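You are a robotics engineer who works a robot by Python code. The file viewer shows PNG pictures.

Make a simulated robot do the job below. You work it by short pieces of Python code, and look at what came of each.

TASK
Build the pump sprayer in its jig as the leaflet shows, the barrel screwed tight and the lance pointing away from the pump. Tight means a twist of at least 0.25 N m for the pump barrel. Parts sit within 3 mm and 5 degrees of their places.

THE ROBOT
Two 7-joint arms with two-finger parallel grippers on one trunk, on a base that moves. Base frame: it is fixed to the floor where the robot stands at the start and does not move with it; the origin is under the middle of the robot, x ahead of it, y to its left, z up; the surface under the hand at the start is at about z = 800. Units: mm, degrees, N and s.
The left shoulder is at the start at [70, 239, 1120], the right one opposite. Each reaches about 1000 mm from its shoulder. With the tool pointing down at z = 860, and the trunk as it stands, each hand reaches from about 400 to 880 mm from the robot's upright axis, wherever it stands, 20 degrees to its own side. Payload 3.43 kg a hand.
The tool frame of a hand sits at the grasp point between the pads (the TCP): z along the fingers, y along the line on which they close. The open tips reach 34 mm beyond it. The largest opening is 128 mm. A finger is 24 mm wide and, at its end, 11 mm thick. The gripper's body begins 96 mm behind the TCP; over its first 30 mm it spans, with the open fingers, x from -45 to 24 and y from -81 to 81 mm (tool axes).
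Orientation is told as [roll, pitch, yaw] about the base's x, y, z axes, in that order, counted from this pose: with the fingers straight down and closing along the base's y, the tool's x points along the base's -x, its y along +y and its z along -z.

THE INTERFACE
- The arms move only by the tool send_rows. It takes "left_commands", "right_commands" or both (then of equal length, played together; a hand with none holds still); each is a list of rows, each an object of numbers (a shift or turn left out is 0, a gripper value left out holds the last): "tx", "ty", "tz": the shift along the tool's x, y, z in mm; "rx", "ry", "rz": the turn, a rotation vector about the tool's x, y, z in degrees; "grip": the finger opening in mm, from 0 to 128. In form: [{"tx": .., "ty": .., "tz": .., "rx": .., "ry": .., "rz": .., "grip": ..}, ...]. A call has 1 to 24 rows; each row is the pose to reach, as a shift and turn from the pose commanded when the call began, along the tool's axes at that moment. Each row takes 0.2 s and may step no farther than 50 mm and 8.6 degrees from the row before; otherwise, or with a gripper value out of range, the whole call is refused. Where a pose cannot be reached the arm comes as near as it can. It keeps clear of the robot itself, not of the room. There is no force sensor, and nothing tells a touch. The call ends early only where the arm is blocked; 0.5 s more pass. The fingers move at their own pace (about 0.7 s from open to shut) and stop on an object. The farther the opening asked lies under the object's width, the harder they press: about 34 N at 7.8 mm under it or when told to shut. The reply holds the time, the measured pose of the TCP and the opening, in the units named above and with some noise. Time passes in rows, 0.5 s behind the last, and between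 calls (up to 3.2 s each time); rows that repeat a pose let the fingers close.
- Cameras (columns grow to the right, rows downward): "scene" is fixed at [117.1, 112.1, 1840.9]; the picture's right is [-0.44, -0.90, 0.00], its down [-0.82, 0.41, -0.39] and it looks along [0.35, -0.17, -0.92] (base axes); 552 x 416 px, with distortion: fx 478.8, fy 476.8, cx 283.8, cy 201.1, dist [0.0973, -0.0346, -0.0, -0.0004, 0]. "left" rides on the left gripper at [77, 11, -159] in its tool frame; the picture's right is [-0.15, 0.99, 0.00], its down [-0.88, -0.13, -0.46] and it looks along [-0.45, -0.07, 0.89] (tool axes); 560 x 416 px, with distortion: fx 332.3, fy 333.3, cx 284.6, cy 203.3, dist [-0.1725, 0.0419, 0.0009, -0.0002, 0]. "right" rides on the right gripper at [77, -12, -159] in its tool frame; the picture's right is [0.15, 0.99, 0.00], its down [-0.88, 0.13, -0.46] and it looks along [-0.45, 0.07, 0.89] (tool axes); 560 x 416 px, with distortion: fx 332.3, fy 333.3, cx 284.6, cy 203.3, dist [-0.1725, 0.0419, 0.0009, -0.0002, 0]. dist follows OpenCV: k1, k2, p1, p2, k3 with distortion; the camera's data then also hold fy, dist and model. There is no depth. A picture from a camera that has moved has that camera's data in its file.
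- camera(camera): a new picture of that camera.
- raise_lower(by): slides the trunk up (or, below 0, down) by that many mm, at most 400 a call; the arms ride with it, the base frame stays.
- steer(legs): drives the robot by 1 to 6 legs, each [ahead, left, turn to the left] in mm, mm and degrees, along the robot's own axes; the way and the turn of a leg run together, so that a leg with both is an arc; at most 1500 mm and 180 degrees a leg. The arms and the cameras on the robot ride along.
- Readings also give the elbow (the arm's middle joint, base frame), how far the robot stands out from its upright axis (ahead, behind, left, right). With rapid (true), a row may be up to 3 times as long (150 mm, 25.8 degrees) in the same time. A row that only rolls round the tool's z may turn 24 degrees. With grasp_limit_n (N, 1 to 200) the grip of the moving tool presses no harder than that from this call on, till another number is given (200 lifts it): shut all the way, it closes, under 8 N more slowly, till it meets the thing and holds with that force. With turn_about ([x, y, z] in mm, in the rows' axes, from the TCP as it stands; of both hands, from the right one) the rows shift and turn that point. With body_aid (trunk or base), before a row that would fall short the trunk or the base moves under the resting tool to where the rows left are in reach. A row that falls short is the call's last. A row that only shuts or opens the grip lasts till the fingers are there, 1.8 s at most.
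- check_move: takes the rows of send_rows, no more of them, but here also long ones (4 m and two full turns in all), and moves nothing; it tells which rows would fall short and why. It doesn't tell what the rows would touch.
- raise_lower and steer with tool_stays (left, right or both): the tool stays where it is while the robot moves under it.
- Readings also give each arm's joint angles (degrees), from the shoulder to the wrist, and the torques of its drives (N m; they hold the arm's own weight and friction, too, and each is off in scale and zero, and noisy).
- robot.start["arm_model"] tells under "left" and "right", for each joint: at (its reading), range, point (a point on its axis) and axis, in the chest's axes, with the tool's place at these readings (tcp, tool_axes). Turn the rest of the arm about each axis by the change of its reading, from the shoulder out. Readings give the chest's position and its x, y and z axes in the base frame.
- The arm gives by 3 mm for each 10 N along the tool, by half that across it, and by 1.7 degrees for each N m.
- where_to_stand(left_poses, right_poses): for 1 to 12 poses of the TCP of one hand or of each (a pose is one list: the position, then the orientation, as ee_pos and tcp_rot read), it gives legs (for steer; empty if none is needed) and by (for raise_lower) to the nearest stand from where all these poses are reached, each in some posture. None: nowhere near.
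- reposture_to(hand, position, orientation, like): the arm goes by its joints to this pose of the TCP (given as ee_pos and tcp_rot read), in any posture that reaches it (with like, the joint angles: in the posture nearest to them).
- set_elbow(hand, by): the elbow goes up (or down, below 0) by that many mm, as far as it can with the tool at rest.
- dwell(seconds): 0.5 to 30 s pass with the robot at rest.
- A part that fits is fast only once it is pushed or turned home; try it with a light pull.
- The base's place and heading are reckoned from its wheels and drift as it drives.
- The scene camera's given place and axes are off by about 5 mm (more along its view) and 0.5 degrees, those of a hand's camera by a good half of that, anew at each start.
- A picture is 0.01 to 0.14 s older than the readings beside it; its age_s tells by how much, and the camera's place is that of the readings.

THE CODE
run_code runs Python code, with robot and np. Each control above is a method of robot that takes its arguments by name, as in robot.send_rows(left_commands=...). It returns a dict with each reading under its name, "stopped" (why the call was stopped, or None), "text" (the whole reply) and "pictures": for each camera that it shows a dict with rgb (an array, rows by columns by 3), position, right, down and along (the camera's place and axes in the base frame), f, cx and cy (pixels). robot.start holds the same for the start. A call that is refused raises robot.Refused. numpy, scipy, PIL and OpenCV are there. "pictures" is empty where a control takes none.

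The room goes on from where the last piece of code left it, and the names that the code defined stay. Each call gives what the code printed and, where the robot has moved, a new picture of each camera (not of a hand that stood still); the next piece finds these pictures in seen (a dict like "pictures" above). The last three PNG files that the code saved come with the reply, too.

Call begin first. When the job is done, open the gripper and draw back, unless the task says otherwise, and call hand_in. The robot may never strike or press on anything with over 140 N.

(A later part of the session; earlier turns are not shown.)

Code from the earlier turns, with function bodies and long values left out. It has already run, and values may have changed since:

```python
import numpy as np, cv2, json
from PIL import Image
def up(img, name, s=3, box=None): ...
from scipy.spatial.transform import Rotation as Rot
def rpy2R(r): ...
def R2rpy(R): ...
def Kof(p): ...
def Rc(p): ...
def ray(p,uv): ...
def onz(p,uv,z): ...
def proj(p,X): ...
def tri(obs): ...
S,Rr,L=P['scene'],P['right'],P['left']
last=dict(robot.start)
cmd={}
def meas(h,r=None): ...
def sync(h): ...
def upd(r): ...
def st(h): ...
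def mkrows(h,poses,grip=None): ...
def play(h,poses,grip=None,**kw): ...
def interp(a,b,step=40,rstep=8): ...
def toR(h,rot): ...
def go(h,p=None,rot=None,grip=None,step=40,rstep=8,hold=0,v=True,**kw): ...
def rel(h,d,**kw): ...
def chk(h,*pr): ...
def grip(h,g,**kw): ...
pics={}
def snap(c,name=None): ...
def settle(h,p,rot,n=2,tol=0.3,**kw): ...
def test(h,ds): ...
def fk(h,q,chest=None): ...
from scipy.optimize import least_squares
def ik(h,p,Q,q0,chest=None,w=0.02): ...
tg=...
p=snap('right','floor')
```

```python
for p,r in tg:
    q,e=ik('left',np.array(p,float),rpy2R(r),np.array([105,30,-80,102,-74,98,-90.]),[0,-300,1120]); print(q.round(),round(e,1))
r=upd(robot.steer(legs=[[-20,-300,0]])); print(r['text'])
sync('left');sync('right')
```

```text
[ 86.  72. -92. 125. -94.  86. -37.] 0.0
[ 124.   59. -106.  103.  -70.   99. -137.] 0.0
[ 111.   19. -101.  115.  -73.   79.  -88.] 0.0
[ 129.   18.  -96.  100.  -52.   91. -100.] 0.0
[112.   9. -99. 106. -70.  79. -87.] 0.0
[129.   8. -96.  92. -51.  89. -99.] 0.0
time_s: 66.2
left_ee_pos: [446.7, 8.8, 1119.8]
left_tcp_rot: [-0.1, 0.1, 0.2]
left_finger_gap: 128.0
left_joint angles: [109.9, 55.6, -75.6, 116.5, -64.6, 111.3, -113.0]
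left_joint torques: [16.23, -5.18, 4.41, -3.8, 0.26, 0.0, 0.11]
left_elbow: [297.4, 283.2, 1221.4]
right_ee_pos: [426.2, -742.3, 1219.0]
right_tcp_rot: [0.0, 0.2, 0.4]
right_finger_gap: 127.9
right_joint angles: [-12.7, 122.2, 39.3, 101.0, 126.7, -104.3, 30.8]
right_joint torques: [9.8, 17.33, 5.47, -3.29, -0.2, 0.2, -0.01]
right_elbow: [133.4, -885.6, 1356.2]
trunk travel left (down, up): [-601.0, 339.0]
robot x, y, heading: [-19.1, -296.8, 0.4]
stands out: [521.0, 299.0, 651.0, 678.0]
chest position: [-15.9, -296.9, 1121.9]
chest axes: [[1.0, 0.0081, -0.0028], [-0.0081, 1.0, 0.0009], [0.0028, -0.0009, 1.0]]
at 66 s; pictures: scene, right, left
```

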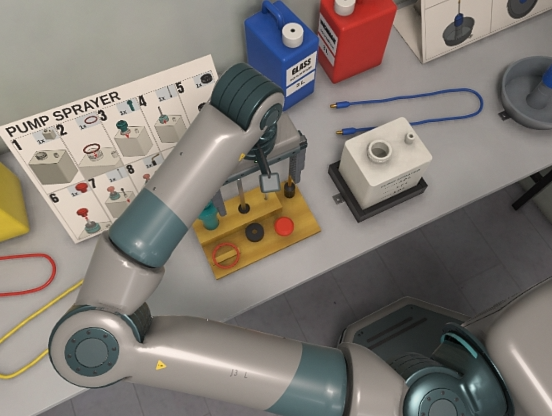

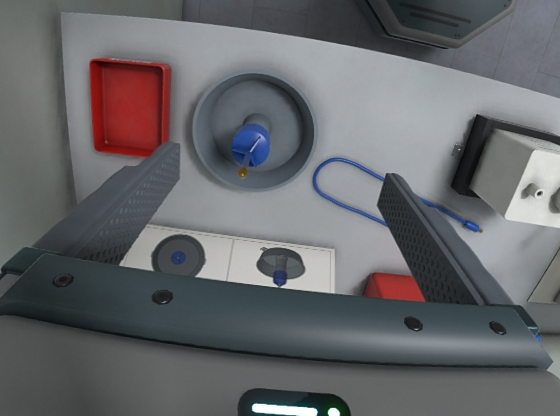

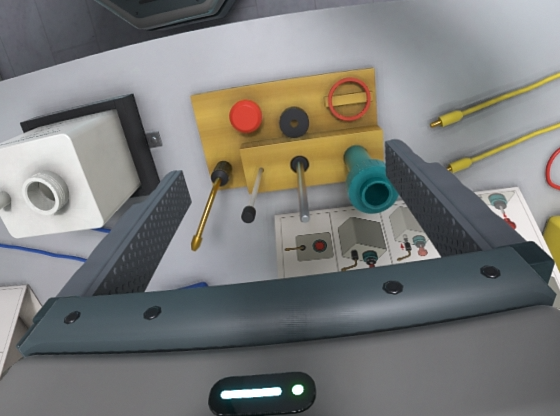

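```python
def play(h,poses,grip=None,**kw):
    r=None
    for i in range(0,len(poses),24):
        ch=poses[i:i+24]
        r=upd(robot.send_rows(**{h+'_commands':mkrows(h,ch,grip)},**kw))
        head=r['text'].split('time_s')[0].strip()
        if head: print('NOTE:',head)
        if r['stopped'] or 'short' in r['text']:
            print('STOPPED/SHORT',r['stopped'],r['text'][-400:]); sync(h); st(h); raise RuntimeError('stopped')
        cmd[h]=(ch[-1][0].copy(),ch[-1][1].copy())
    return r
def yawto(h,p,yaw,rp=(0,0),**kw):
    # continuous yaw path (no shortest-way wrap)
    y0=cyaw[h]; p0=cmd[h][0]; p=p0 if p is None else np.array(p,float); rp0=R2rpy(cmd[h][1])[:2]
    step=kw.pop('step',40); rstep=kw.pop('rstep',8); v=kw.pop('v',True)
    n=int(max(1,np.ceil(np.linalg.norm(p-p0)/step),np.ceil(np.hypot(abs(yaw-y0),np.linalg.norm(np.array(rp)-rp0)*1.3)/rstep)))
    poses=[(p0+(p-p0)*k/n,rpy2R([*(rp0+(np.array(rp)-rp0)*k/n),y0+(yaw-y0)*k/n])) for k in range(1,n+1)]
    r=play(h,poses,**kw); cyaw[h]=yaw
    if v: st(h)
    return r
cyaw={'left':0,'right':0}
def mosaic(names,fn,s=2,box=(100,0,470,280),cols=2):
    ims=[cv2.resize(pics[n]['rgb'][box[1]:box[3],box[0]:box[2]],None,fx=s,fy=s,interpolation=cv2.INTER_CUBIC) for n in names]
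    while len(ims)%cols: ims.append(ims[0]*0)
    Image.fromarray(np.vstack([np.hstack(ims[i:i+cols]) for i in range(0,len(ims),cols)])).save(fn)
yawto('left',[540,20,1040],0); snap('left','A1')
yawto('left',[500,30,1040],90); snap('left','A2')
yawto('left',[470,10,1040],180); snap('left','A3')
yawto('left',[500,-30,1040],-40); snap('left','A4')
mosaic(['A1','A2','A3','A4'],'a.png')
```

```text
left [542.9, 18.4, 1038.5] [-0.1, 0.2, 0.2] gap 128.0 q [106.4, 52.6, -88.4, 105.6, -76.0, 101.2, -125.7] t 67.6 
left [500.2, 29.1, 1038.7] [0.1, -0.1, 90.2] gap 128.0 q [112.1, 57.1, -93.7, 113.1, -73.1, 98.9, -33.4] t 70.6 
left [471.4, 11.5, 1037.3] [0.2, 0.1, 179.9] gap 128.0 q [118.7, 57.1, -101.0, 119.0, -70.1, 94.1, 60.6] t 73.4 
left [499.8, -29.8, 1040.1] [0.1, -0.1, -40.1] gap 128.0 q [103.2, 50.3, -81.9, 114.8, -74.6, 102.7, -153.6] t 80.1
at 80 s; pictures: scene, left, a.png
```

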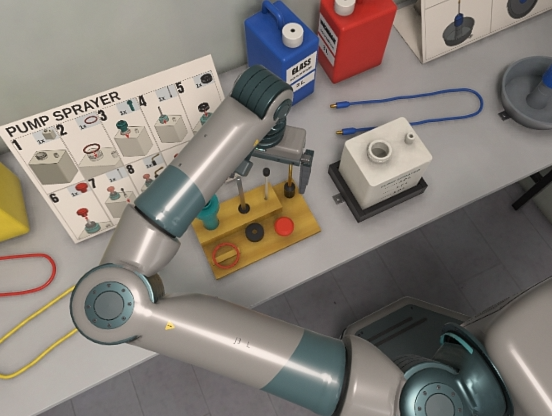

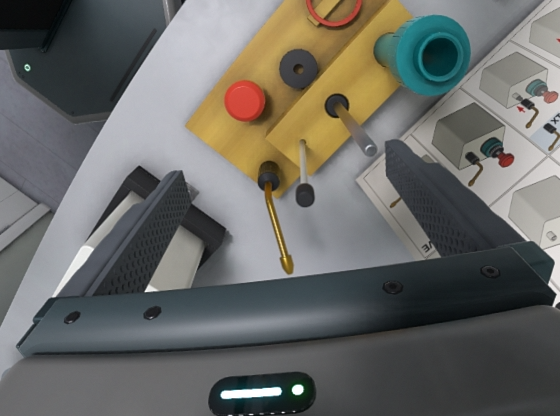

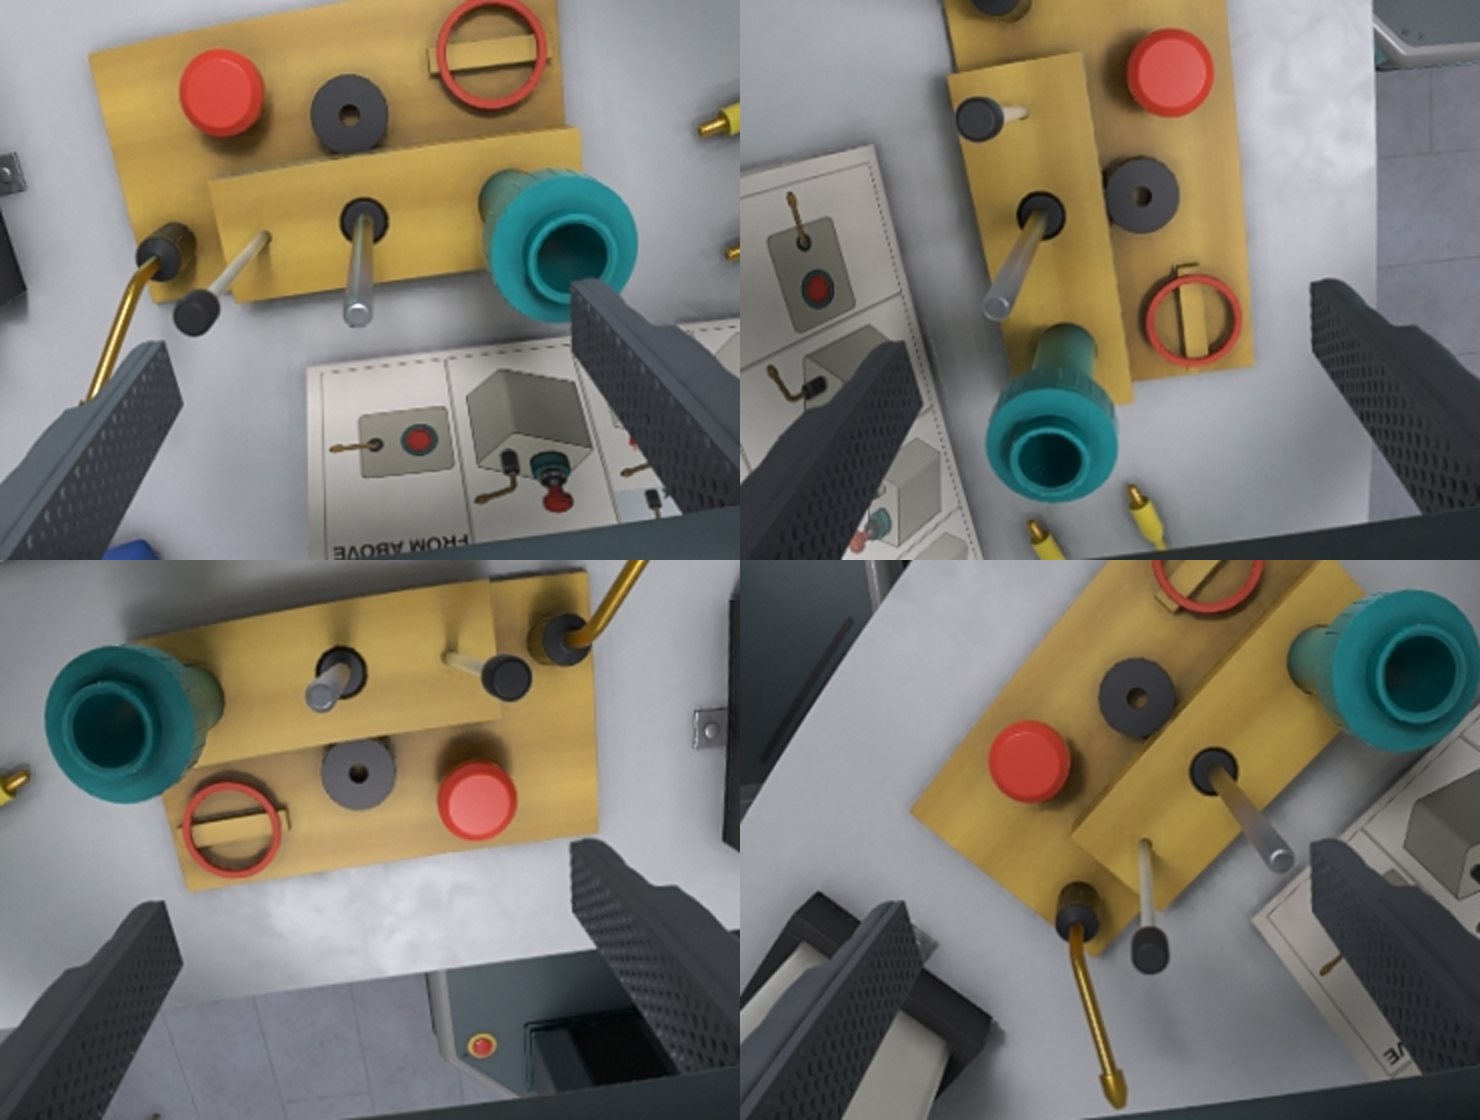

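```python
yawto('left',[490,-310,1040],-40); snap('left','B1')
yawto('left',[490,-310,1040],30); snap('left','B2')
yawto('left',[475,-310,1040],110); snap('left','B3')
yawto('left',[460,-320,1040],190); snap('left','B4')
mosaic(['B1','B2','B3','B4'],'a.png')
yawto('left',[470,-250,1050],0,rp=(-40,0)); snap('left','B5'); up(pics['B5']['rgb'],'b.png',3,(60,0,500,280))
```

```text
left [490.6, -309.2, 1039.5] [0.2, 0.0, -39.8] gap 128.0 q [104.8, 14.8, -84.0, 103.7, -74.1, 95.9, -129.8] t 82.4 
left [490.6, -309.3, 1041.2] [-0.3, 0.0, 30.1] gap 128.0 q [110.6, 15.1, -91.0, 103.8, -69.8, 89.2, -62.1] t 84.7 
left [475.9, -310.8, 1039.6] [-0.1, 0.3, 109.9] gap 128.0 q [119.4, 14.5, -101.0, 106.4, -63.5, 79.3, 16.1] t 87.3 
left [460.2, -321.1, 1039.8] [-0.1, 0.1, -169.9] gap 128.0 q [131.5, 9.5, -114.4, 107.8, -52.8, 66.4, 90.8] t 90.4 
left [470.9, -247.4, 1049.7] [-40.1, -0.1, 0.1] gap 128.0 q [106.2, 44.7, -91.9, 122.4, -65.3, 52.8, -105.9] t 97.3
at 97 s; pictures: scene, left, a.png, b.png
```

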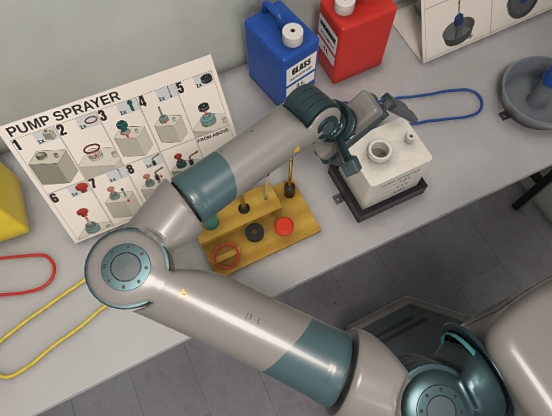

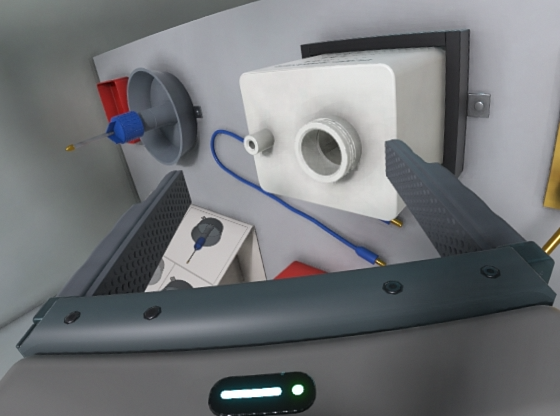

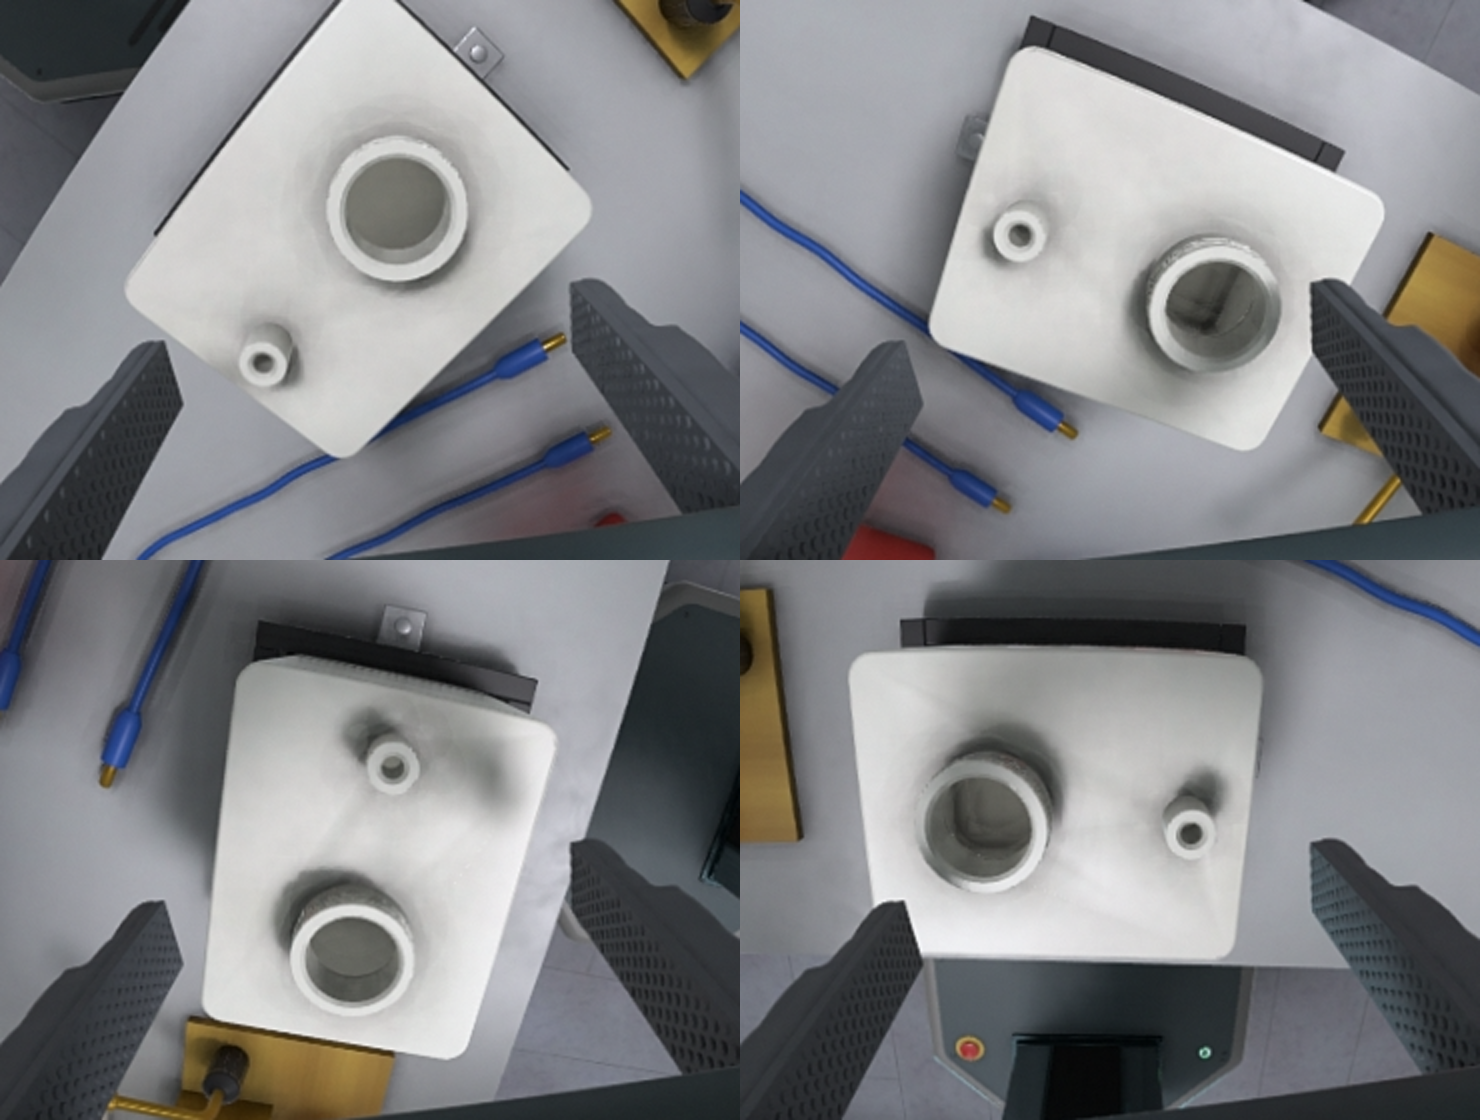

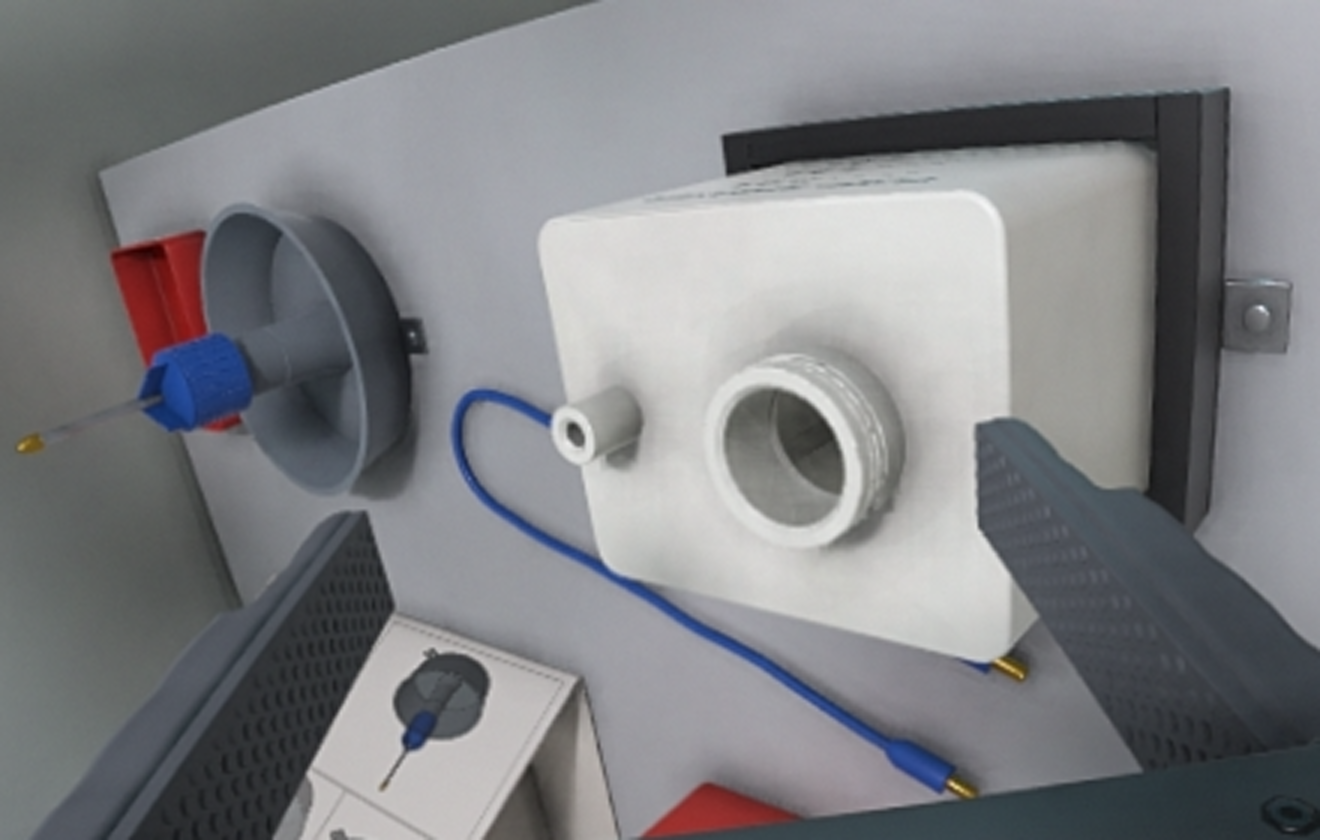

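```python
OBS=[]
def addm(n,k,d):
    c,r=k%2,k//2
    for f,(X,Y) in d.items(): OBS.append((n,f,((X-c*740+.5)/2-.5+100,(Y-r*560+.5)/2-.5)))
def add3(n,d):
    for f,(X,Y) in d.items(): OBS.append((n,f,((X+.5)/3-.5+60,(Y+.5)/3-.5)))
addm('A1',0,dict(knob=(220,92),cap=(350,115),ring=(493,53),barrel=(575,254),rod=(358,315),tube=(195,316),rFR=(90,55),bFR=(210,180),bFL=(579,127),bBR=(236,304),leaf=(307,365)))
addm('A2',1,dict(knob=(1170,72),cap=(1141,196),ring=(1194,319),barrel=(1051,459),rod=(996,308),tube=(977,119),rFL=(1254,367),bFR=(1083,53),bBR=(948,74),bFL=(1132,403),leaf=(874,145)))
addm('A3',2,dict(knob=(478,803),cap=(358,773),ring=(232,829),barrel=(106,727),rod=(320,696),tube=(510,679),rFR=(598,833),rFL=(188,891),rBR=(587,572),bFR=(501,719),bolt=(710,730)))
addm('A4',3,dict(knob=(1028,763),cap=(1137,698),barrel=(1424,671),rod=(1281,859),tube=(1150,957),rFR=(912,812),bFR=(1072,832),leaf=(1252,918)))
addm('B1',0,dict(neck=(397,211),spig=(262,363),bolt=(478,53)))
addm('B2',1,dict(neck=(1214,312),spig=(1020,235),jFR=(1032,16),jFL=(1345,152),rFR=(1431,233)))
addm('B3',2,dict(neck=(352,960),spig=(393,767),bolt2=(403,628),jBR=(259,620),jFR=(538,679)))
addm('B4',3,dict(neck=(980,827),spig=(1191,833),jBL=(901,620),jBR=(1246,625)))
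add3('B5',dict(neck=(784,457),spig=(575,433),bolt=(1257,317),jFR=(723,135),jFL=(1211,89)))
add3('L1',dict(knob=(407,152),cap=(595,183),ring=(801,88),barrel=(895,392),rod=(582,477),tube=(358,480),rFR=(220,98),bFR=(396,280),bFL=(930,198),bBR=(437,455),leaf=(543,548),bolt=(103,270)))
add3('L2',dict(knob=(461,602),cap=(563,477),ring=(581,270),barrel=(810,456),rod=(696,762),rFL=(530,136),rFR=(363,683),bFL=(722,220),bFR=(556,652),leaf=(834,673)))
add3('R7',dict(knob=(897,184),cap=(1021,264),ring=(1199,250),rod=(1151,541),tube=(953,484),rFR=(714,61),rFL=(1288,184),rBR=(664,411),bFR=(831,286),bFL=(1266,372),bBR=(799,451),leaf=(822,554),bolt=(519,169),neck=(148,168)))
add3('R8',dict(knob=(713,521),cap=(644,625),ring=(666,760),tube=(488,669),rFR=(818,346),rBR=(483,299),rFL=(724,813),bFR=(619,470),bBR=(461,449),bFL=(573,831),bolt=(725,153),jFL=(920,155),jBL=(542,95)))
add3('R1',dict(neck=(837,391),spig=(529,351),jFR=(493,44),jFL=(998,128),rFR=(1168,223)))
add3('R2',dict(neck=(685,390),spig=(550,634),jFL=(583,32),jBL=(944,244),bolt=(778,105),rBR=(1088,66)))
add3('R3',dict(neck=(716,596),spig=(657,317),bolt2=(637,109),jBR=(440,189),jFR=(848,100)))
# rotated crops: rot90(-1): out[r,c]=in[H-1-c,r]; rot90(1): out[r,c]=in[c,W-1-r]
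def addL(n,d):
    for f,(X,Y) in d.items():
        c=(X+.5)/3-.5+120; r=(Y+.5)/3-.5+120; OBS.append((n,f,(r,415-c)))
addL('L4',dict(cap=(546,436),ring=(598,576),barrel=(257,317),rFR=(671,268),rFL=(708,668),bFL=(464,638),bFR=(504,319),bolt=(574,229)))
addL('L5',dict(cap=(483,539),ring=(506,659),rFR=(654,427),rFL=(622,759),bFL=(324,688),bFR=(462,442)))
for f,(X,Y) in dict(neck=(363,514),spig=(383,733),cap=(276,353),ring=(243,280),barrel=(424,109),rod=(458,115)).items():
    c=(X+.5)/3-.5; r=(Y+.5)/3-.5+100; OBS.append(('R5',f,(559-r,c)))
OLD={'L1','L2','L3','L4','L5','L6','R1','R2','R3','R4','R5','R6','R7','R8','floor'}
CAL={'left':np.zeros(6),'right':np.zeros(6),'ep':np.zeros(3)}
def fix(p,old=False,cal=None):
    cal=cal or CAL; c=cal[p['hand']]; R=Rc(p); o=np.array(p['position'])+R@c[:3]; R=R@Rot.from_rotvec(c[3:],degrees=True).as_matrix()
    if old:
        e=cal['ep']; Z=Rot.from_euler('z',e[2],degrees=True).as_matrix(); cen=np.array([480,-100,0]); o=Z@(o-cen)+cen+[e[0],e[1],0]; R=Z@R
    q=dict(p); q.update(position=o,right=R[:,0],down=R[:,1],along=R[:,2]); return q
def C(n,cal=None): return fix(pics[n],n in OLD,cal)
feats=sorted({f for _,f,_ in OBS})
X0=np.array([tri([(pics[n],uv) for n,g,uv in OBS if g==f])[0] for f in feats])
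def unp(x): return {'left':x[:6],'right':x[6:12],'ep':x[12:15]},x[15:].reshape(-1,3)
names=sorted({n for n,_,_ in OBS})
def res(x):
    cal,X=unp(x); out=[]
    for n in names:
        ob=[(feats.index(f),uv) for m,f,uv in OBS if m==n]
        out.append((proj(C(n,cal),X[[i for i,_ in ob]])-np.array([u for _,u in ob])).ravel())
    return np.r_[np.concatenate(out),x[:3]/6,x[3:6]/.8,x[6:9]/6,x[9:12]/.8]
s=least_squares(res,np.r_[np.zeros(15),X0.ravel()],loss='soft_l1',f_scale=0.7)
CAL,X=unp(s.x); print(CAL); F=dict(zip(feats,X))
for f in feats: print(f,F[f])
for n in names: print(n,[(f,(proj(C(n),F[f])[0]-uv).round(1).tolist()) for m,f,uv in OBS if m==n and np.linalg.norm(proj(C(n),F[f])[0]-uv)>0.9])
print(np.sqrt(np.mean(s.fun**2)))
```

```text
{'left': array([ 1.59,  1.28, -6.81, -0.21, -0.21, -0.16]), 'right': array([-0.26,  0.47, -2.52,  0.12,  0.36, -0.4 ]), 'ep': array([-0.23,  7.78, -0.25])}
bBR [570.22 -63.33 840.12]
bFL [500.22 136.23 839.11]
bFR [500.09 -62.61 838.58]
barrel [534.42  97.41 962.58]
bolt [ 474.32 -197.9   804.6 ]
bolt2 [ 474.52 -399.89  784.42]
cap [478.97  16.39 825.89]
jBL [ 548.2  -210.13  840.48]
jBR [ 548.67 -387.71  836.59]
jFL [ 400.59 -208.86  833.09]
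jFR [ 401.52 -388.41  838.91]
knob [456.54 -46.87 841.57]
leaf [628.5  -35.3  808.57]
neck [ 474.62 -274.84  975.7 ]
rBR [ 569.88 -123.02  810.64]
rFL [419.1  136.42 808.65]
rFR [ 420.65 -124.01  809.22]
ring [456.77  96.56 819.88]
rod [534.73  16.37 995.09]
spig [ 474.8  -349.63  976.57]
tube [531.31 -42.43 982.04]
A1 [('cap', [-0.6, -1.0]), ('ring', [-0.5, -1.4]), ('barrel', [-1.0, 1.5]), ('rod', [-1.5, -0.6]), ('tube', [-1.9, -0.2]), ('rFR', [-1.2, -1.4]), ('bBR', [-0.3, -1.1])]
A2 [('barrel', [-0.3, 0.9]), ('rod', [0.4, -0.9]), ('rFL', [0.3, -1.6]), ('bFL', [0.5, -1.3])]
A3 [('barrel', [-0.1, 2.0]), ('tube', [-1.9, -0.2]), ('rFR', [-0.8, -0.9]), ('bFR', [-1.6, -0.7])]
A4 [('barrel', [-0.9, 0.9]), ('rod', [0.3, 0.9])]
B1 [('neck', [1.1, 0.0]), ('spig', [1.2, -0.3]), ('bolt', [1.0, 0.1])]
B2 [('neck', [0.9, -1.0]), ('rFR', [1.2, 1.7])]
B3 [('jBR', [1.0, 0.5])]
B4 []
B5 [('jFL', [-0.5, 1.4])]
L1 [('barrel', [2.0, -0.4]), ('tube', [-0.5, 0.8])]
L2 [('knob', [1.2, 0.7]), ('cap', [1.1, 0.1]), ('rFL', [-0.8, -0.5]), ('bFL', [1.6, -0.1]), ('bFR', [-1.8, 3.9])]
L4 [('ring', [-0.9, 0.7]), ('rFR', [-0.1, 1.3]), ('bFL', [-0.7, 0.9])]
L5 [('rFL', [0.5, 0.8]), ('bFR', [1.0, -0.3])]
R1 [('neck', [-1.3, 0.4]), ('spig', [-2.1, -1.4]), ('jFR', [-1.5, -0.9]), ('jFL', [-1.8, -0.6]), ('rFR', [-2.7, 0.2])]
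R2 [('neck', [0.1, 1.7]), ('spig', [0.4, 1.2]), ('jFL', [0.4, -1.1]), ('rBR', [1.9, 0.4])]
R3 [('neck', [-0.6, 1.0]), ('jFR', [-1.0, 0.2])]
R5 [('neck', [-0.1, -1.1]), ('spig', [0.7, -0.6]), ('ring', [-0.8, -1.2]), ('barrel', [-1.1, 0.3])]
R7 [('rFR', [-0.5, -0.9]), ('rBR', [-0.9, -0.5]), ('bolt', [-0.1, -1.2]), ('neck', [0.6, -1.4])]
R8 [('knob', [0.9, 0.4]), ('tube', [1.6, 0.1]), ('rFR', [1.2, 0.3]), ('bFR', [1.1, 0.7]), ('bolt', [1.6, 0.3]), ('jFL', [0.2, 2.0]), ('jBL', [2.0, -0.0])]
0.7731256726890103
at 97 s; pictures: none, as the robot has not moved
```

```python
OBS=[o for o in OBS if not (o[0]=='L2' and o[1]=='bFR') and o[1] not in('bolt2',)]
feats=sorted({f for _,f,_ in OBS}); X0=np.array([F[f] for f in feats])
def pert(p,d):
    q=dict(p); pt=p['tcp'][0]; Z=Rot.from_rotvec(d[3:],degrees=True).as_matrix(); R=Z@Rc(p)
    q.update(position=Z@(p['position']-pt)+pt+d[:3],right=R[:,0],down=R[:,1],along=R[:,2]); return q
def run(intr,pp,sp=0.6,sr=0.1):
    nN=len(names)
    def res(x):
        cal={'left':x[:6],'right':x[6:12],'ep':x[12:15]}; I=x[15:21].reshape(2,3); D=x[21:21+6*nN].reshape(-1,6); X=x[21+6*nN:].reshape(-1,3); out=[]
        for k,n in enumerate(names):
            ob=[(feats.index(f),uv) for m,f,uv in OBS if m==n]
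            c=pert(C(n,cal),D[k]); i=I[0 if c['hand']=='left' else 1]
            c['f']=c['f']*(1+i[0]/100); c['fy']=c['fy']*(1+i[0]/100); c['cx']+=i[1]; c['cy']+=i[2]
            out.append((proj(c,X[[i for i,_ in ob]])-np.array([u for _,u in ob])).ravel()/0.35)
        return np.r_[np.concatenate(out),x[:3]/3,x[3:6]/.4,x[6:9]/3,x[9:12]/.4,I.ravel()/(2 if intr else 1e-3),(D/np.array([sp]*3+[sr]*3)/(1 if pp else 1e-3)).ravel()]
    s=least_squares(res,np.r_[np.zeros(21+6*nN),X0.ravel()],loss='soft_l1',f_scale=2,x_scale='jac',max_nfev=12)
    x=s.x; print('intr',intr,'pp',pp,'cost',round(s.cost),'rms px',0.35*np.sqrt(np.mean(s.fun[:2*len(OBS)]**2))); print(x[:6],x[6:12],x[12:15],x[15:21])
    return x
import time; t=time.time()
x=run(1,0); x=run(0,1)
for n,d in zip(names,x[21:21+6*len(names)].reshape(-1,6)): print(n,d,pics[n]['age_s'])
for f,X in zip(feats,x[21+6*len(names):].reshape(-1,3)): print(f,X)
print(time.time()-t)
```

```text
intr 1 pp 0 cost 599 rms px 0.9002677794893841
[ 0.14  0.38 -1.2  -0.05  0.01 -0.05] [ 0.58 -0.27 -1.31  0.04  0.08 -0.26] [-0.14  7.93 -0.15] [-0.37 -0.06 -0.36 -0.32 -0.43  0.26]
intr 0 pp 1 cost 342 rms px 0.6455089103733975
[ 0.14  0.19 -1.01 -0.02  0.01 -0.01] [ 1.01 -0.28 -1.69  0.06  0.13 -0.15] [-0.08  6.68 -0.11] [-0. -0. -0. -0.  0.  0.]
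A1 [-0.31 -0.45  1.32 -0.1   0.16 -0.05] 0.033
A2 [-0.03 -0.18  0.79 -0.05  0.    0.05] 0.03
A3 [ 0.11  0.2   0.56  0.08 -0.02  0.07] 0.043
A4 [ 0.32  0.11  0.94 -0.01 -0.01 -0.04] 0.041
B1 [ 0.58  0.18  0.68  0.06 -0.06 -0.01] 0.051
B2 [-0.15  0.06  0.85  0.04  0.07  0.02] 0.045
B3 [-0.27  0.24  0.89  0.02  0.04 -0.03] 0.024
B4 [ 0.   -0.4   0.59 -0.05 -0.1  -0.03] 0.039
B5 [ 0.38  0.61 -0.08  0.08 -0.05  0.04] 0.037
L1 [ 0.05  0.66  1.6  -0.03  0.02  0.04] 0.025
L2 [ 0.44  0.36  1.18 -0.05 -0.01  0.02] 0.025
L4 [ 0.85  0.31  0.36 -0.05 -0.12  0.16] 0.037
L5 [ 0.98  1.24 -0.61  0.08 -0.12  0.08] 0.043
R1 [-0.49 -0.81 -0.43 -0.12  0.07 -0.01] 0.022
R2 [-0.4   0.37  0.78  0.03  0.08  0.06] 0.049
R3 [ 0.11  0.88  0.34  0.05 -0.04 -0.  ] 0.018
R5 [-0.75  0.28 -0.42 -0.09  0.1   0.06] 0.042
R7 [-0.48  0.76 -0.5   0.02  0.12  0.05] 0.041
R8 [-0.82  0.75 -0.03  0.07  0.12  0.03] 0.022
bBR [569.71 -63.   838.19]
bFL [499.94 134.83 839.06]
bFR [499.94 -62.15 837.89]
barrel [534.18  96.37 960.64]
bolt [ 474.67 -198.05  801.88]
cap [479.07  16.32 825.19]
jBL [ 548.13 -208.    841.26]
jBR [ 548.36 -387.58  835.68]
jFL [ 400.88 -210.1   834.05]
jFR [ 401.85 -388.11  838.27]
knob [456.72 -46.56 840.08]
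leaf [627.78 -35.04 806.04]
neck [ 474.74 -275.32  974.61]
rBR [ 569.72 -123.06  807.68]
rFL [419.69 135.42 809.16]
rFR [ 421.08 -123.23  807.22]
ring [457.05  95.79 819.52]
rod [534.37  16.35 993.66]
spig [ 474.83 -349.5   975.61]
tube [530.91 -41.92 980.63]
29.198168992996216
at 97 s; pictures: none, as the robot has not moved
```

```python
def fproj(o,R,p,X,I=(0,0,0)):
    Xc=(X-o)@R; x=Xc[:,0]/Xc[:,2]; y=Xc[:,1]/Xc[:,2]; k1,k2,p1,p2,k3=p['dist']; r2=x*x+y*y; d=1+k1*r2+k2*r2*r2
    xd=x*d+2*p1*x*y+p2*(r2+2*x*x); yd=y*d+p1*(r2+2*y*y)+2*p2*x*y; s=1+I[0]/100
    return np.stack([p['f']*s*xd+p['cx']+I[1],p['fy']*s*yd+p['cy']+I[2]],1)
def rv(v): return cv2.Rodrigues(np.radians(np.array(v,float)))[0]
def campose(n,cal,d=None):
    p=pics[n]
    if 'R' not in p: p['R']=Rc(p)
    c=cal[p['hand']]; R=p['R']; o=p['position']+R@c[:3]; R=R@rv(c[3:])
    if d is not None:
        Z=rv(d[3:]); pt=p['tcp'][0]; o=Z@(o-pt)+pt+d[:3]; R=Z@R
    if n in OLD:
        e=cal['ep']; Z=rv([0,0,e[2]]); cen=np.array([480,-100,0]); o=Z@(o-cen)+cen+[e[0],e[1],0]; R=Z@R
    return o,R
def gn(res,x,it=5):
    for _ in range(it):
        r=res(x); J=np.stack([(res(x+1e-3*e)-r)/1e-3 for e in np.eye(len(x))],1)
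        w=1/np.sqrt(np.sqrt(1+(r/2.5)**2)); Jw=J*w[:,None]; H=Jw.T@Jw+1e-9*np.eye(len(x)); x=x-np.linalg.solve(H,Jw.T@(r*w))
    return x,res(x),np.sqrt(np.diag(np.linalg.inv(H)))
OB={n:(np.array([feats.index(f) for m,f,uv in OBS if m==n]),np.array([uv for m,f,uv in OBS if m==n])) for n in names}
def run(intr,pp,sp=0.6,sr=0.1):
    nN=len(names)
    def res(x):
        cal={'left':x[:6],'right':x[6:12],'ep':x[12:15]}; I=x[15:21].reshape(2,3); D=x[21:21+6*nN].reshape(-1,6); X=x[21+6*nN:].reshape(-1,3); out=[]
        for k,n in enumerate(names):
            o,R=campose(n,cal,D[k]); out.append((fproj(o,R,pics[n],X[OB[n][0]],I[0 if pics[n]['hand']=='left' else 1])-OB[n][1]).ravel()/0.35)
        return np.r_[np.concatenate(out),x[:3]/3,x[3:6]/.4,x[6:9]/3,x[9:12]/.4,I.ravel()/(2 if intr else 1e-3),(D/np.array([sp]*3+[sr]*3)/(1 if pp else 1e-3)).ravel()]
    x,r,sd=gn(res,np.r_[np.zeros(21+6*nN),X0.ravel()],4)
    print('intr',intr,'pp',pp,'cost',round(r@r/2),'rms px',0.35*np.sqrt(np.mean(r[:2*len(OBS)]**2))); print(x[:6],x[6:12],x[12:15],x[15:21]); print('sd',sd[:21])
    return x
x=run(1,0); x=run(1,1); x=run(0,1)
for n,d in zip(names,x[21:21+6*len(names)].reshape(-1,6)): print(n,d,pics[n]['age_s'])
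for f,X in zip(feats,x[21+6*len(names):].reshape(-1,3)): print(f,X)
```

```text
intr 1 pp 0 cost 628 rms px 0.720660087307342
[ 1.27  0.99 -5.88  0.35 -0.97 -0.28] [-0.47  0.66 -2.33  0.09 -0.29 -0.46] [-0.26  7.75 -0.24] [-0.08 -4.96 -3.46 -0.16 -4.01  0.37]
sd [0.18 0.34 1.02 0.19 0.15 0.04 0.28 0.34 1.06 0.2  0.17 0.04 0.08 0.09 0.03 0.3  0.99 1.2  0.29 1.05 1.23]
intr 1 pp 1 cost 220 rms px 0.3938591002482216
[ 1.5   0.7  -2.26  0.01 -0.4  -0.1 ] [ 1.89  1.12 -0.11  0.28 -0.07 -0.17] [-0.58  7.55 -0.11] [-0.94 -1.45 -1.42 -0.55  0.16 -0.04]
sd [0.31 0.5  1.28 0.2  0.17 0.08 0.51 0.61 1.36 0.22 0.19 0.09 0.36 0.37 0.07 0.36 1.1  1.26 0.36 1.18 1.35]
intr 0 pp 1 cost 225 rms px 0.3980639733084758
[ 1.61  1.59 -5.1  -0.06 -0.18 -0.05] [ 1.83  1.5  -1.75  0.36 -0.07 -0.18] [-0.51  7.57 -0.12] [-0. -0. -0. -0.  0.  0.]
sd [0.3  0.39 0.68 0.05 0.05 0.07 0.5  0.54 0.7  0.07 0.08 0.08 0.35 0.37 0.07 0.   0.   0.   0.   0.   0.  ]
A1 [-0.89 -1.18  0.7   0.06  0.12 -0.11] 0.033
A2 [-0.03 -0.43  0.27 -0.08  0.    0.02] 0.03
A3 [-0.07  0.86 -1.17  0.06 -0.03  0.08] 0.043
A4 [-0.04  0.1  -0.53 -0.08  0.08 -0.1 ] 0.041
B1 [ 0.45  0.49 -0.12  0.02 -0.02 -0.01] 0.051
B2 [-0.43 -0.13  0.74  0.05 -0.02  0.03] 0.045
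B3 [ 0.29  0.61  0.15  0.01  0.02 -0.04] 0.024
B4 [ 0.33 -0.03  0.37  0.05 -0.09 -0.02] 0.039
B5 [ 0.29 -0.39 -0.38 -0.   -0.04  0.03] 0.037
L1 [-0.11  0.12  0.99 -0.01 -0.03  0.07] 0.025
L2 [ 0.4   0.29 -0.23 -0.02  0.01  0.03] 0.025
L4 [ 0.71 -0.2   0.03  0.01 -0.05  0.15] 0.037
L5 [ 0.78  0.12 -1.24  0.07 -0.04  0.01] 0.043
R1 [-0.37 -1.18 -0.28 -0.13  0.02 -0.03] 0.022
R2 [ 0.18 -0.41  0.65  0.1   0.03  0.03] 0.049
R3 [ 0.61  0.4   0.36  0.03 -0.05  0.01] 0.018
R5 [-0.57  0.13 -0.03 -0.02  0.07 -0.06] 0.042
R7 [-0.37  0.21 -0.29  0.03  0.04  0.06] 0.041
R8 [-1.57  0.28 -0.19  0.09  0.12  0.03] 0.022
bBR [569.37 -63.61 839.25]
bFL [499.85 136.16 838.02]
bFR [499.59 -62.82 837.44]
barrel [534.42  97.13 961.46]
bolt [ 474.46 -197.76  803.59]
cap [478.72  16.43 824.31]
jBL [ 548.46 -210.31  838.95]
jBR [ 548.76 -387.59  838.37]
jFL [ 400.57 -209.31  834.46]
jFR [ 401.47 -388.09  838.95]
knob [456.01 -46.84 840.07]
leaf [628.86 -35.89 804.87]
neck [ 474.84 -274.83  975.58]
rBR [ 569.76 -122.97  806.72]
rFL [419.27 136.29 807.7 ]
rFR [ 420.3  -123.74  807.55]
ring [456.64  96.58 818.58]
rod [534.55  16.45 994.01]
spig [ 474.86 -349.2   976.57]
tube [530.8  -42.26 981.58]
at 97 s; pictures: none, as the robot has not moved
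```

```python
CAL={'left':x[:6].copy(),'right':x[6:12].copy(),'ep':x[12:15].copy()}; F=dict(zip(feats,x[21+6*len(names):].reshape(-1,3)))
yawto('left',[490,-290,1040],0)
def gray(p): return cv2.cvtColor(p['rgb'],cv2.COLOR_RGB2GRAY).astype(np.float32)
def shift(a,b,uv,w=40):
    u,v=int(uv[0]),int(uv[1]); A=gray(a)[v-w:v+w,u-w:u+w]; B=gray(b)[v-w:v+w,u-w:u+w]
    M=np.eye(2,3,dtype=np.float32); cv2.findTransformECC(A,B,M,cv2.MOTION_TRANSLATION,(3,100,1e-6),None,3); return M[:,2]
ref=snap('left'); uv0=proj(fix(ref),F['neck'])[0]; c0=cmd['left'][0].copy()
z=F['neck'][2]
for d in [None,(0,0,0),(0,0,0),(1,0,0),(1,0,0),(-1,0,0),(-1,0,0),(0,1,0),(0,1,0),(0,-2,0),'far','far','far',(0,0,0),None]:
    if d=='far': play('left',[(cmd['left'][0]+[0,0,k],cmd['left'][1]) for k in (20,40,20,0)])
    elif d is None: upd(robot.dwell(seconds=1))
    else: rel('left',d,v=False)
    p=snap('left'); sh=shift(ref,p,uv0)
    seenmove=-(onz(fix(ref),uv0+sh,z)-onz(fix(ref),uv0,z))[:2]
    pred=-(onz(fix(ref),proj(fix(p),F['neck'])[0],z)-onz(fix(ref),uv0,z))[:2]
    print(d,'cmd',(cmd['left'][0]-c0)[:2],'image',seenmove,'from readings',pred,'dTCP',p['tcp'][0]-ref['tcp'][0],last['left_tcp_rot'])
```

```text
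left [491.4, -290.1, 1038.0] [-0.3, 0.1, 0.0] gap 128.0 q [119.3, 16.9, -102.3, 105.6, -63.6, 79.9, -97.1] t 99.3 
None cmd [0. 0.] image [ 0.62 -0.33] from readings [ 0.47 -0.65] dTCP [-0.7  0.2  0.7] [-0.4, 0.1, 0.0]
(0, 0, 0) cmd [0. 0.] image [ 0.61 -0.27] from readings [ 0.45 -0.56] dTCP [-0.7  0.3  0.7] [-0.4, 0.1, 0.0]
(0, 0, 0) cmd [0. 0.] image [ 0.61 -0.28] from readings [ 0.45 -0.55] dTCP [-0.7  0.3  0.7] [-0.4, 0.1, 0.0]
(1, 0, 0) cmd [1. 0.] image [ 0.61 -0.26] from readings [ 0.5  -0.55] dTCP [-0.7  0.3  0.7] [-0.4, 0.1, 0.0]
(1, 0, 0) cmd [2. 0.] image [ 2.26 -0.33] from readings [ 3.79 -1.32] dTCP [1.8 0.  1.1] [-0.4, 0.1, 0.0]
(-1, 0, 0) cmd [1. 0.] image [ 0.64 -0.16] from readings [ 2.16 -1.05] dTCP [ 0.4 -0.7  2.2] [-0.3, 0.1, 0.0]
(-1, 0, 0) cmd [0. 0.] image [ 0.84 -0.49] from readings [ 2.26 -1.44] dTCP [ 0.5 -1.   2.3] [-0.4, 0.1, 0.0]
(0, 1, 0) cmd [0. 1.] image [-0.06  0.21] from readings [ 1.79 -1.16] dTCP [-0.3  1.3  1.6] [-0.4, 0.1, 0.0]
(0, 1, 0) cmd [0. 2.] image [-0.33  0.4 ] from readings [ 1.53 -0.94] dTCP [-0.6  1.5  1.7] [-0.4, 0.1, 0.0]
(0, -2, 0) cmd [0. 0.] image [-0.59 -0.24] from readings [ 0.75 -1.46] dTCP [-0.4  0.3  1.8] [-0.3, 0.1, 0.0]
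far cmd [0. 0.] image [-0.66  0.44] from readings [ 1.95 -0.56] dTCP [-1.8  0.6  1.8] [-0.3, 0.1, 0.0]
far cmd [0. 0.] image [-0.38  0.05] from readings [ 2.23 -0.96] dTCP [-1.5  0.2  2.1] [-0.3, 0.1, 0.0]
far cmd [0. 0.] image [-0.45 -1.48] from readings [ 0.58 -3.55] dTCP [-1.4  0.2  1.9] [-0.3, 0.1, 0.0]
(0, 0, 0) cmd [0. 0.] image [ 0.03 -1.59] from readings [ 1.9  -2.38] dTCP [-0.5 -0.5  0.9] [-0.3, 0.1, 0.0]
None cmd [0. 0.] image [-0.03 -1.61] from readings [ 1.81 -2.4 ] dTCP [-0.7 -0.5  1. ] [-0.3, 0.1, 0.0]
at 110 s; pictures: scene, left
```

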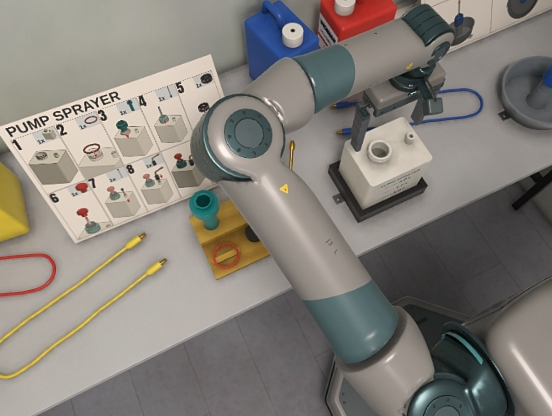

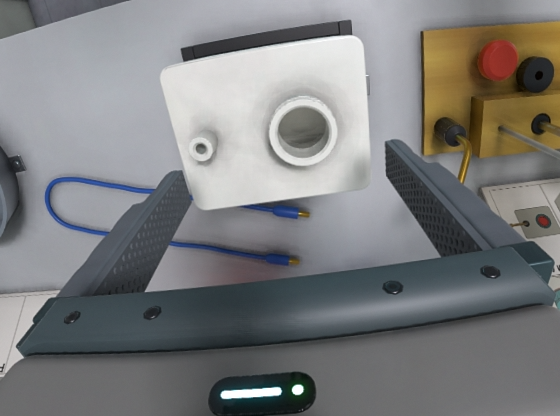

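```python
for n,p in pics.items():
    t,Q=p['tcp']; print(n,Q.T@(p['position']-t),Rot.from_matrix(Q.T@Rc(p)).as_rotvec(degrees=True), 'cmd',p['cmd'][1].T@(p['position']-p['cmd'][0]))
r=robot.camera(camera='left'); print(r.keys())
```

```text
leaf1 [  76.56    9.15 -158.67] [-20.1  -23.23  96.43] cmd [  77.5    14.2  -161.32]
leaf2 [  77.06   11.32 -159.01] [-20.14 -23.29  96.38] cmd [  76.78   14.5  -161.17]
leaf3 [  76.96   13.14 -158.55] [-19.9  -23.4   96.39] cmd [  76.7    14.2  -159.76]
L1 [  76.75   11.6  -156.77] [-20.05 -23.27  96.42] cmd [  76.75   11.6  -156.77]
L2 [  77.77   10.46 -158.63] [-20.01 -23.2   96.38] cmd [  77.77   10.46 -158.63]
L3 [  77.86   13.34 -158.21] [-20.16 -23.15  96.35] cmd [  80.22   15.   -156.9 ]
L4 [  78.52   13.76 -160.33] [-19.84 -23.23  96.44] cmd [  78.     14.78 -159.59]
L5 [  78.73   11.37 -157.16] [-20.03 -23.42  96.41] cmd [  78.1    12.33 -159.65]
L6 [  78.93   12.73 -160.92] [-20.23 -23.49  96.39] cmd [  78.2    14.53 -161.1 ]
R1 [  75.69  -10.37 -158.17] [-22.34 -19.2   80.02] cmd [  76.9  -10.2 -158.1]
R2 [  77.34  -10.25 -159.41] [-22.26 -19.39  79.91] cmd [  78.62  -10.76 -158.3 ]
R3 [  77.84  -11.57 -156.99] [-22.46 -19.19  79.82] cmd [  77.84  -12.15 -159.1 ]
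R4 [  78.2   -10.38 -156.53] [-22.51 -19.34  80.06] cmd [  77.55   -9.67 -158.7 ]
R5 [  76.66  -12.21 -159.5 ] [-22.39 -19.43  79.96] cmd [  76.5   -10.96 -160.16]
R6 [  75.42  -11.22 -158.9 ] [-22.36 -19.21  79.93] cmd [  77.4  -10.1 -159.5]
R7 [  77.34   -9.76 -158.25] [-22.24 -19.36  79.91] cmd [  88.7 -163.7 -187.2]
R8 [  76.83  -14.6  -159.09] [-22.32 -19.1   79.83] cmd [ 231.6    1.5 -187.6]
floor [  79.12  -10.7  -156.6 ] [-22.41 -19.37  79.85] cmd [  78.19   -8.71 -156.5 ]
A1 [  77.6    13.09 -157.45] [-19.97 -23.39  96.36] cmd [  74.2   11.5 -156.2]
A2 [  75.18   11.84 -158.81] [-20.02 -23.23  96.46] cmd [  76.4   11.1 -157.4]
A3 [  76.4    11.83 -159.93] [-20.13 -23.39  96.27] cmd [  77.5    9.9 -157.4]
A4 [  77.05    9.81 -157.32] [-20.13 -23.13  96.29] cmd [  77.59    9.7  -157.3 ]
B1 [  76.6    11.57 -158.76] [-20.01 -23.27  96.46] cmd [  76.7    11.75 -158.3 ]
B2 [  76.99   10.52 -156.86] [-19.9  -23.02  96.42] cmd [  76.14   11.51 -158.  ]
B3 [  76.63   11.85 -158.22] [-20.03 -23.22  96.37] cmd [  76.84   11.68 -158.2 ]
B4 [  75.39   10.26 -158.09] [-20.06 -23.2   96.48] cmd [  75.14   11.52 -158.  ]
B5 [  78.11   11.15 -158.99] [-19.97 -23.4   96.35] cmd [  77.6    13.59 -160.22]
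dict_keys(['stopped', 'text', 'taken', 'pictures'])
at 110 s; pictures: none, as the robot has not moved
```

```python
from scipy.ndimage import map_coordinates, gaussian_filter
DP=dict(zip(names,x[21:21+6*len(names)].reshape(-1,6)))
def C(n):
    o,R=campose(n,CAL,DP.get(n)); q=dict(pics[n]); q.update(position=o,right=R[:,0],down=R[:,1],along=R[:,2]); return q
def circ(c,r,n=72,a=None):
    a=np.linspace(0,2*np.pi,n,endpoint=False) if a is None else a
    return np.array(c,float)+r*np.stack([np.cos(a),np.sin(a),0*a],1)
def edgecirc(p,c,r,w=2.0,n=72,it=2,sign=0):
    c=np.array(c,float); img=p['rgb'].astype(float)
    for _ in range(it):
        a=np.linspace(0,2*np.pi,n,endpoint=False); s=np.linspace(-w,w,41); pts=[];ss=[]
        U=np.stack([proj(p,circ(c,r+k,a=a)) for k in s],1)
        V=np.stack([map_coordinates(img[...,k],[U[...,1],U[...,0]],order=3,mode='nearest') for k in range(3)],-1)
        G=np.gradient(V,axis=1); g=np.linalg.norm(G,axis=-1) if sign==0 else sign*G.sum(-1)
        i=g.argmax(1); ok=(i>1)&(i<39)&(g.max(1)>0.3*np.median(g.max(1)))
        P=c[:2]+(r+s[i])[:,None]*np.stack([np.cos(a),np.sin(a)],1); P=P[ok]
        sol=least_squares(lambda v:np.linalg.norm(P-v[:2],axis=1)-v[2],[c[0],c[1],r],loss='cauchy',f_scale=0.2)
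        c[:2]=sol.x[:2]; r=sol.x[2]; w=max(w*0.6,1.0)
    return c,r,float(np.mean(np.abs(sol.fun)<0.3))
def multi(name,ns,c,r,**kw):
    out=[edgecirc(C(n),c,r,**kw) for n in ns]
    print(name,' | '.join('%s %.1f %.1f D%.1f q%.1f'%(n,o[0][0],o[0][1],2*o[1],o[2]) for n,o in zip(ns,out)))
def draw(p,curves,fn,s=4,box=None,rot=0):
    box=box or (0,0,560,416); img=cv2.resize(p['rgb'][box[1]:box[3],box[0]:box[2]],None,fx=s,fy=s,interpolation=cv2.INTER_CUBIC)
    for k,X in enumerate(curves):
        uv=(proj(p,X)-box[:2]+.5)*s-.5
        for u in uv: cv2.circle(img,(int(round(u[0])),int(round(u[1]))),1,[(0,255,0),(255,0,255),(255,255,0),(0,0,255)][k%4],-1)
    img=np.ascontiguousarray(np.rot90(img,rot))
    if fn: Image.fromarray(img).save(fn)
    return img
A=['A1','A2','A3','A4','L1','L2'];B=['B1','B2','B3','B4','B5']
multi('neck in',B,F['neck'],18); multi('neck out',B,F['neck'],23.5,w=1.5)
multi('spig in',B,F['spig'],4,w=1.5); multi('spig out',B,F['spig'],9)
multi('ring out',['A1','A2','A3','L1','L2'],F['ring'],29); multi('ring in',['A1','A2','A3','L1','L2'],F['ring'],24.5)
multi('cap out',A,F['cap'],20); multi('cap in',A,F['cap'],5)
multi('knob',A,F['knob']-[0,0,5],22)
multi('barrel in',A,F['barrel'],13); multi('barrel top out',A,F['barrel'],16,w=1.2); multi('collar',A,F['barrel']-[0,0,12],29,w=3)
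multi('rod',A,F['rod'],4.3); multi('tube head',A,F['tube'],7); multi('piston',A,[534.5,16.5,838],12)
```

```text
neck in B1 475.2 -275.1 D36.4 q1.0 | B2 474.7 -274.8 D36.5 q1.0 | B3 474.8 -274.7 D36.2 q1.0 | B4 474.5 -274.9 D36.3 q1.0 | B5 475.4 -275.6 D36.8 q1.0
neck out B1 475.3 -275.1 D47.8 q0.8 | B2 475.0 -274.6 D48.0 q1.0 | B3 474.7 -274.0 D47.6 q0.9 | B4 474.2 -274.5 D47.7 q0.8 | B5 475.9 -276.6 D48.1 q0.9
spig in B1 475.0 -349.0 D7.9 q0.9 | B2 474.8 -349.3 D7.9 q1.0 | B3 475.0 -349.2 D7.8 q1.0 | B4 474.8 -349.1 D7.7 q1.0 | B5 475.4 -349.6 D7.6 q1.0
spig out B1 475.3 -349.6 D17.8 q0.9 | B2 475.1 -349.4 D17.8 q0.9 | B3 474.8 -349.0 D17.6 q0.9 | B4 474.4 -349.0 D17.5 q0.9 | B5 475.8 -351.1 D18.3 q0.8
ring out A1 456.4 96.2 D59.2 q0.7 | A2 456.4 97.3 D59.3 q0.8 | A3 455.2 97.4 D59.1 q0.8 | L1 456.6 96.1 D59.1 q0.8 | L2 456.0 96.2 D59.3 q0.8
ring in A1 456.2 96.2 D49.7 q0.7 | A2 456.3 97.4 D50.2 q0.7 | A3 454.9 97.2 D50.0 q0.8 | L1 456.3 95.8 D49.5 q0.6 | L2 455.9 96.2 D49.8 q0.7
cap out A1 478.7 15.9 D42.0 q0.8 | A2 478.8 16.5 D42.1 q0.7 | A3 478.0 16.9 D41.8 q0.6 | A4 478.3 15.9 D42.1 q0.9 | L1 478.8 16.3 D42.2 q0.7 | L2 478.3 16.3 D41.8 q0.9
cap in A1 478.8 16.0 D11.3 q0.8 | A2 479.0 16.5 D11.2 q0.8 | A3 478.3 16.8 D10.7 q1.0 | A4 478.3 15.7 D11.0 q0.9 | L1 478.8 15.9 D11.0 q0.8 | L2 478.2 16.4 D10.9 q0.9
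knob A1 456.4 -48.1 D44.5 q0.8 | A2 456.4 -46.6 D44.6 q0.9 | A3 455.1 -47.2 D44.0 q0.9 | A4 456.4 -47.9 D44.7 q0.7 | L1 456.5 -48.1 D44.4 q0.8 | L2 455.7 -49.1 D44.5 q0.8
barrel in A1 534.9 96.2 D26.9 q0.9 | A2 534.6 96.7 D27.2 q0.9 | A3 534.0 96.7 D26.9 q0.8 | A4 534.5 95.9 D26.9 q0.9 | L1 534.6 96.1 D26.8 q0.9 | L2 534.6 96.7 D27.0 q0.9
barrel top out A1 533.9 96.7 D32.1 q0.7 | A2 535.3 96.7 D32.5 q0.7 | A3 534.9 96.8 D32.6 q0.6 | A4 535.0 96.4 D34.0 q1.0 | L1 534.9 96.3 D33.9 q0.9 | L2 535.3 97.3 D32.4 q0.8
collar A1 535.2 96.7 D58.5 q0.9 | A2 534.9 97.7 D58.7 q0.9 | A3 533.9 97.4 D58.7 q0.9 | A4 535.1 96.3 D58.5 q0.8 | L1 535.1 96.4 D58.5 q0.8 | L2 535.1 96.2 D58.5 q0.8
rod A1 535.3 15.8 D8.7 q0.7 | A2 534.6 17.4 D8.3 q0.7 | A3 534.3 17.1 D8.0 q0.7 | A4 533.8 16.2 D9.8 q0.9 | L1 535.1 16.0 D8.7 q0.7 | L2 534.8 16.1 D8.4 q0.8
tube head A1 531.1 -43.0 D14.1 q0.9 | A2 530.1 -42.3 D15.1 q0.7 | A3 530.9 -42.2 D14.2 q0.8 | A4 531.0 -42.7 D14.1 q0.9 | L1 530.9 -42.9 D14.1 q0.9 | L2 532.3 -42.5 D13.2 q0.4
piston A1 534.9 15.7 D26.9 q1.0 | A2 535.1 16.6 D27.1 q0.9 | A3 534.2 16.9 D27.0 q1.0 | A4 534.5 15.6 D26.9 q0.9 | L1 535.1 15.7 D27.1 q1.0 | L2 534.4 15.8 D27.0 q1.0
at 110 s; pictures: none, as the robot has not moved
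```

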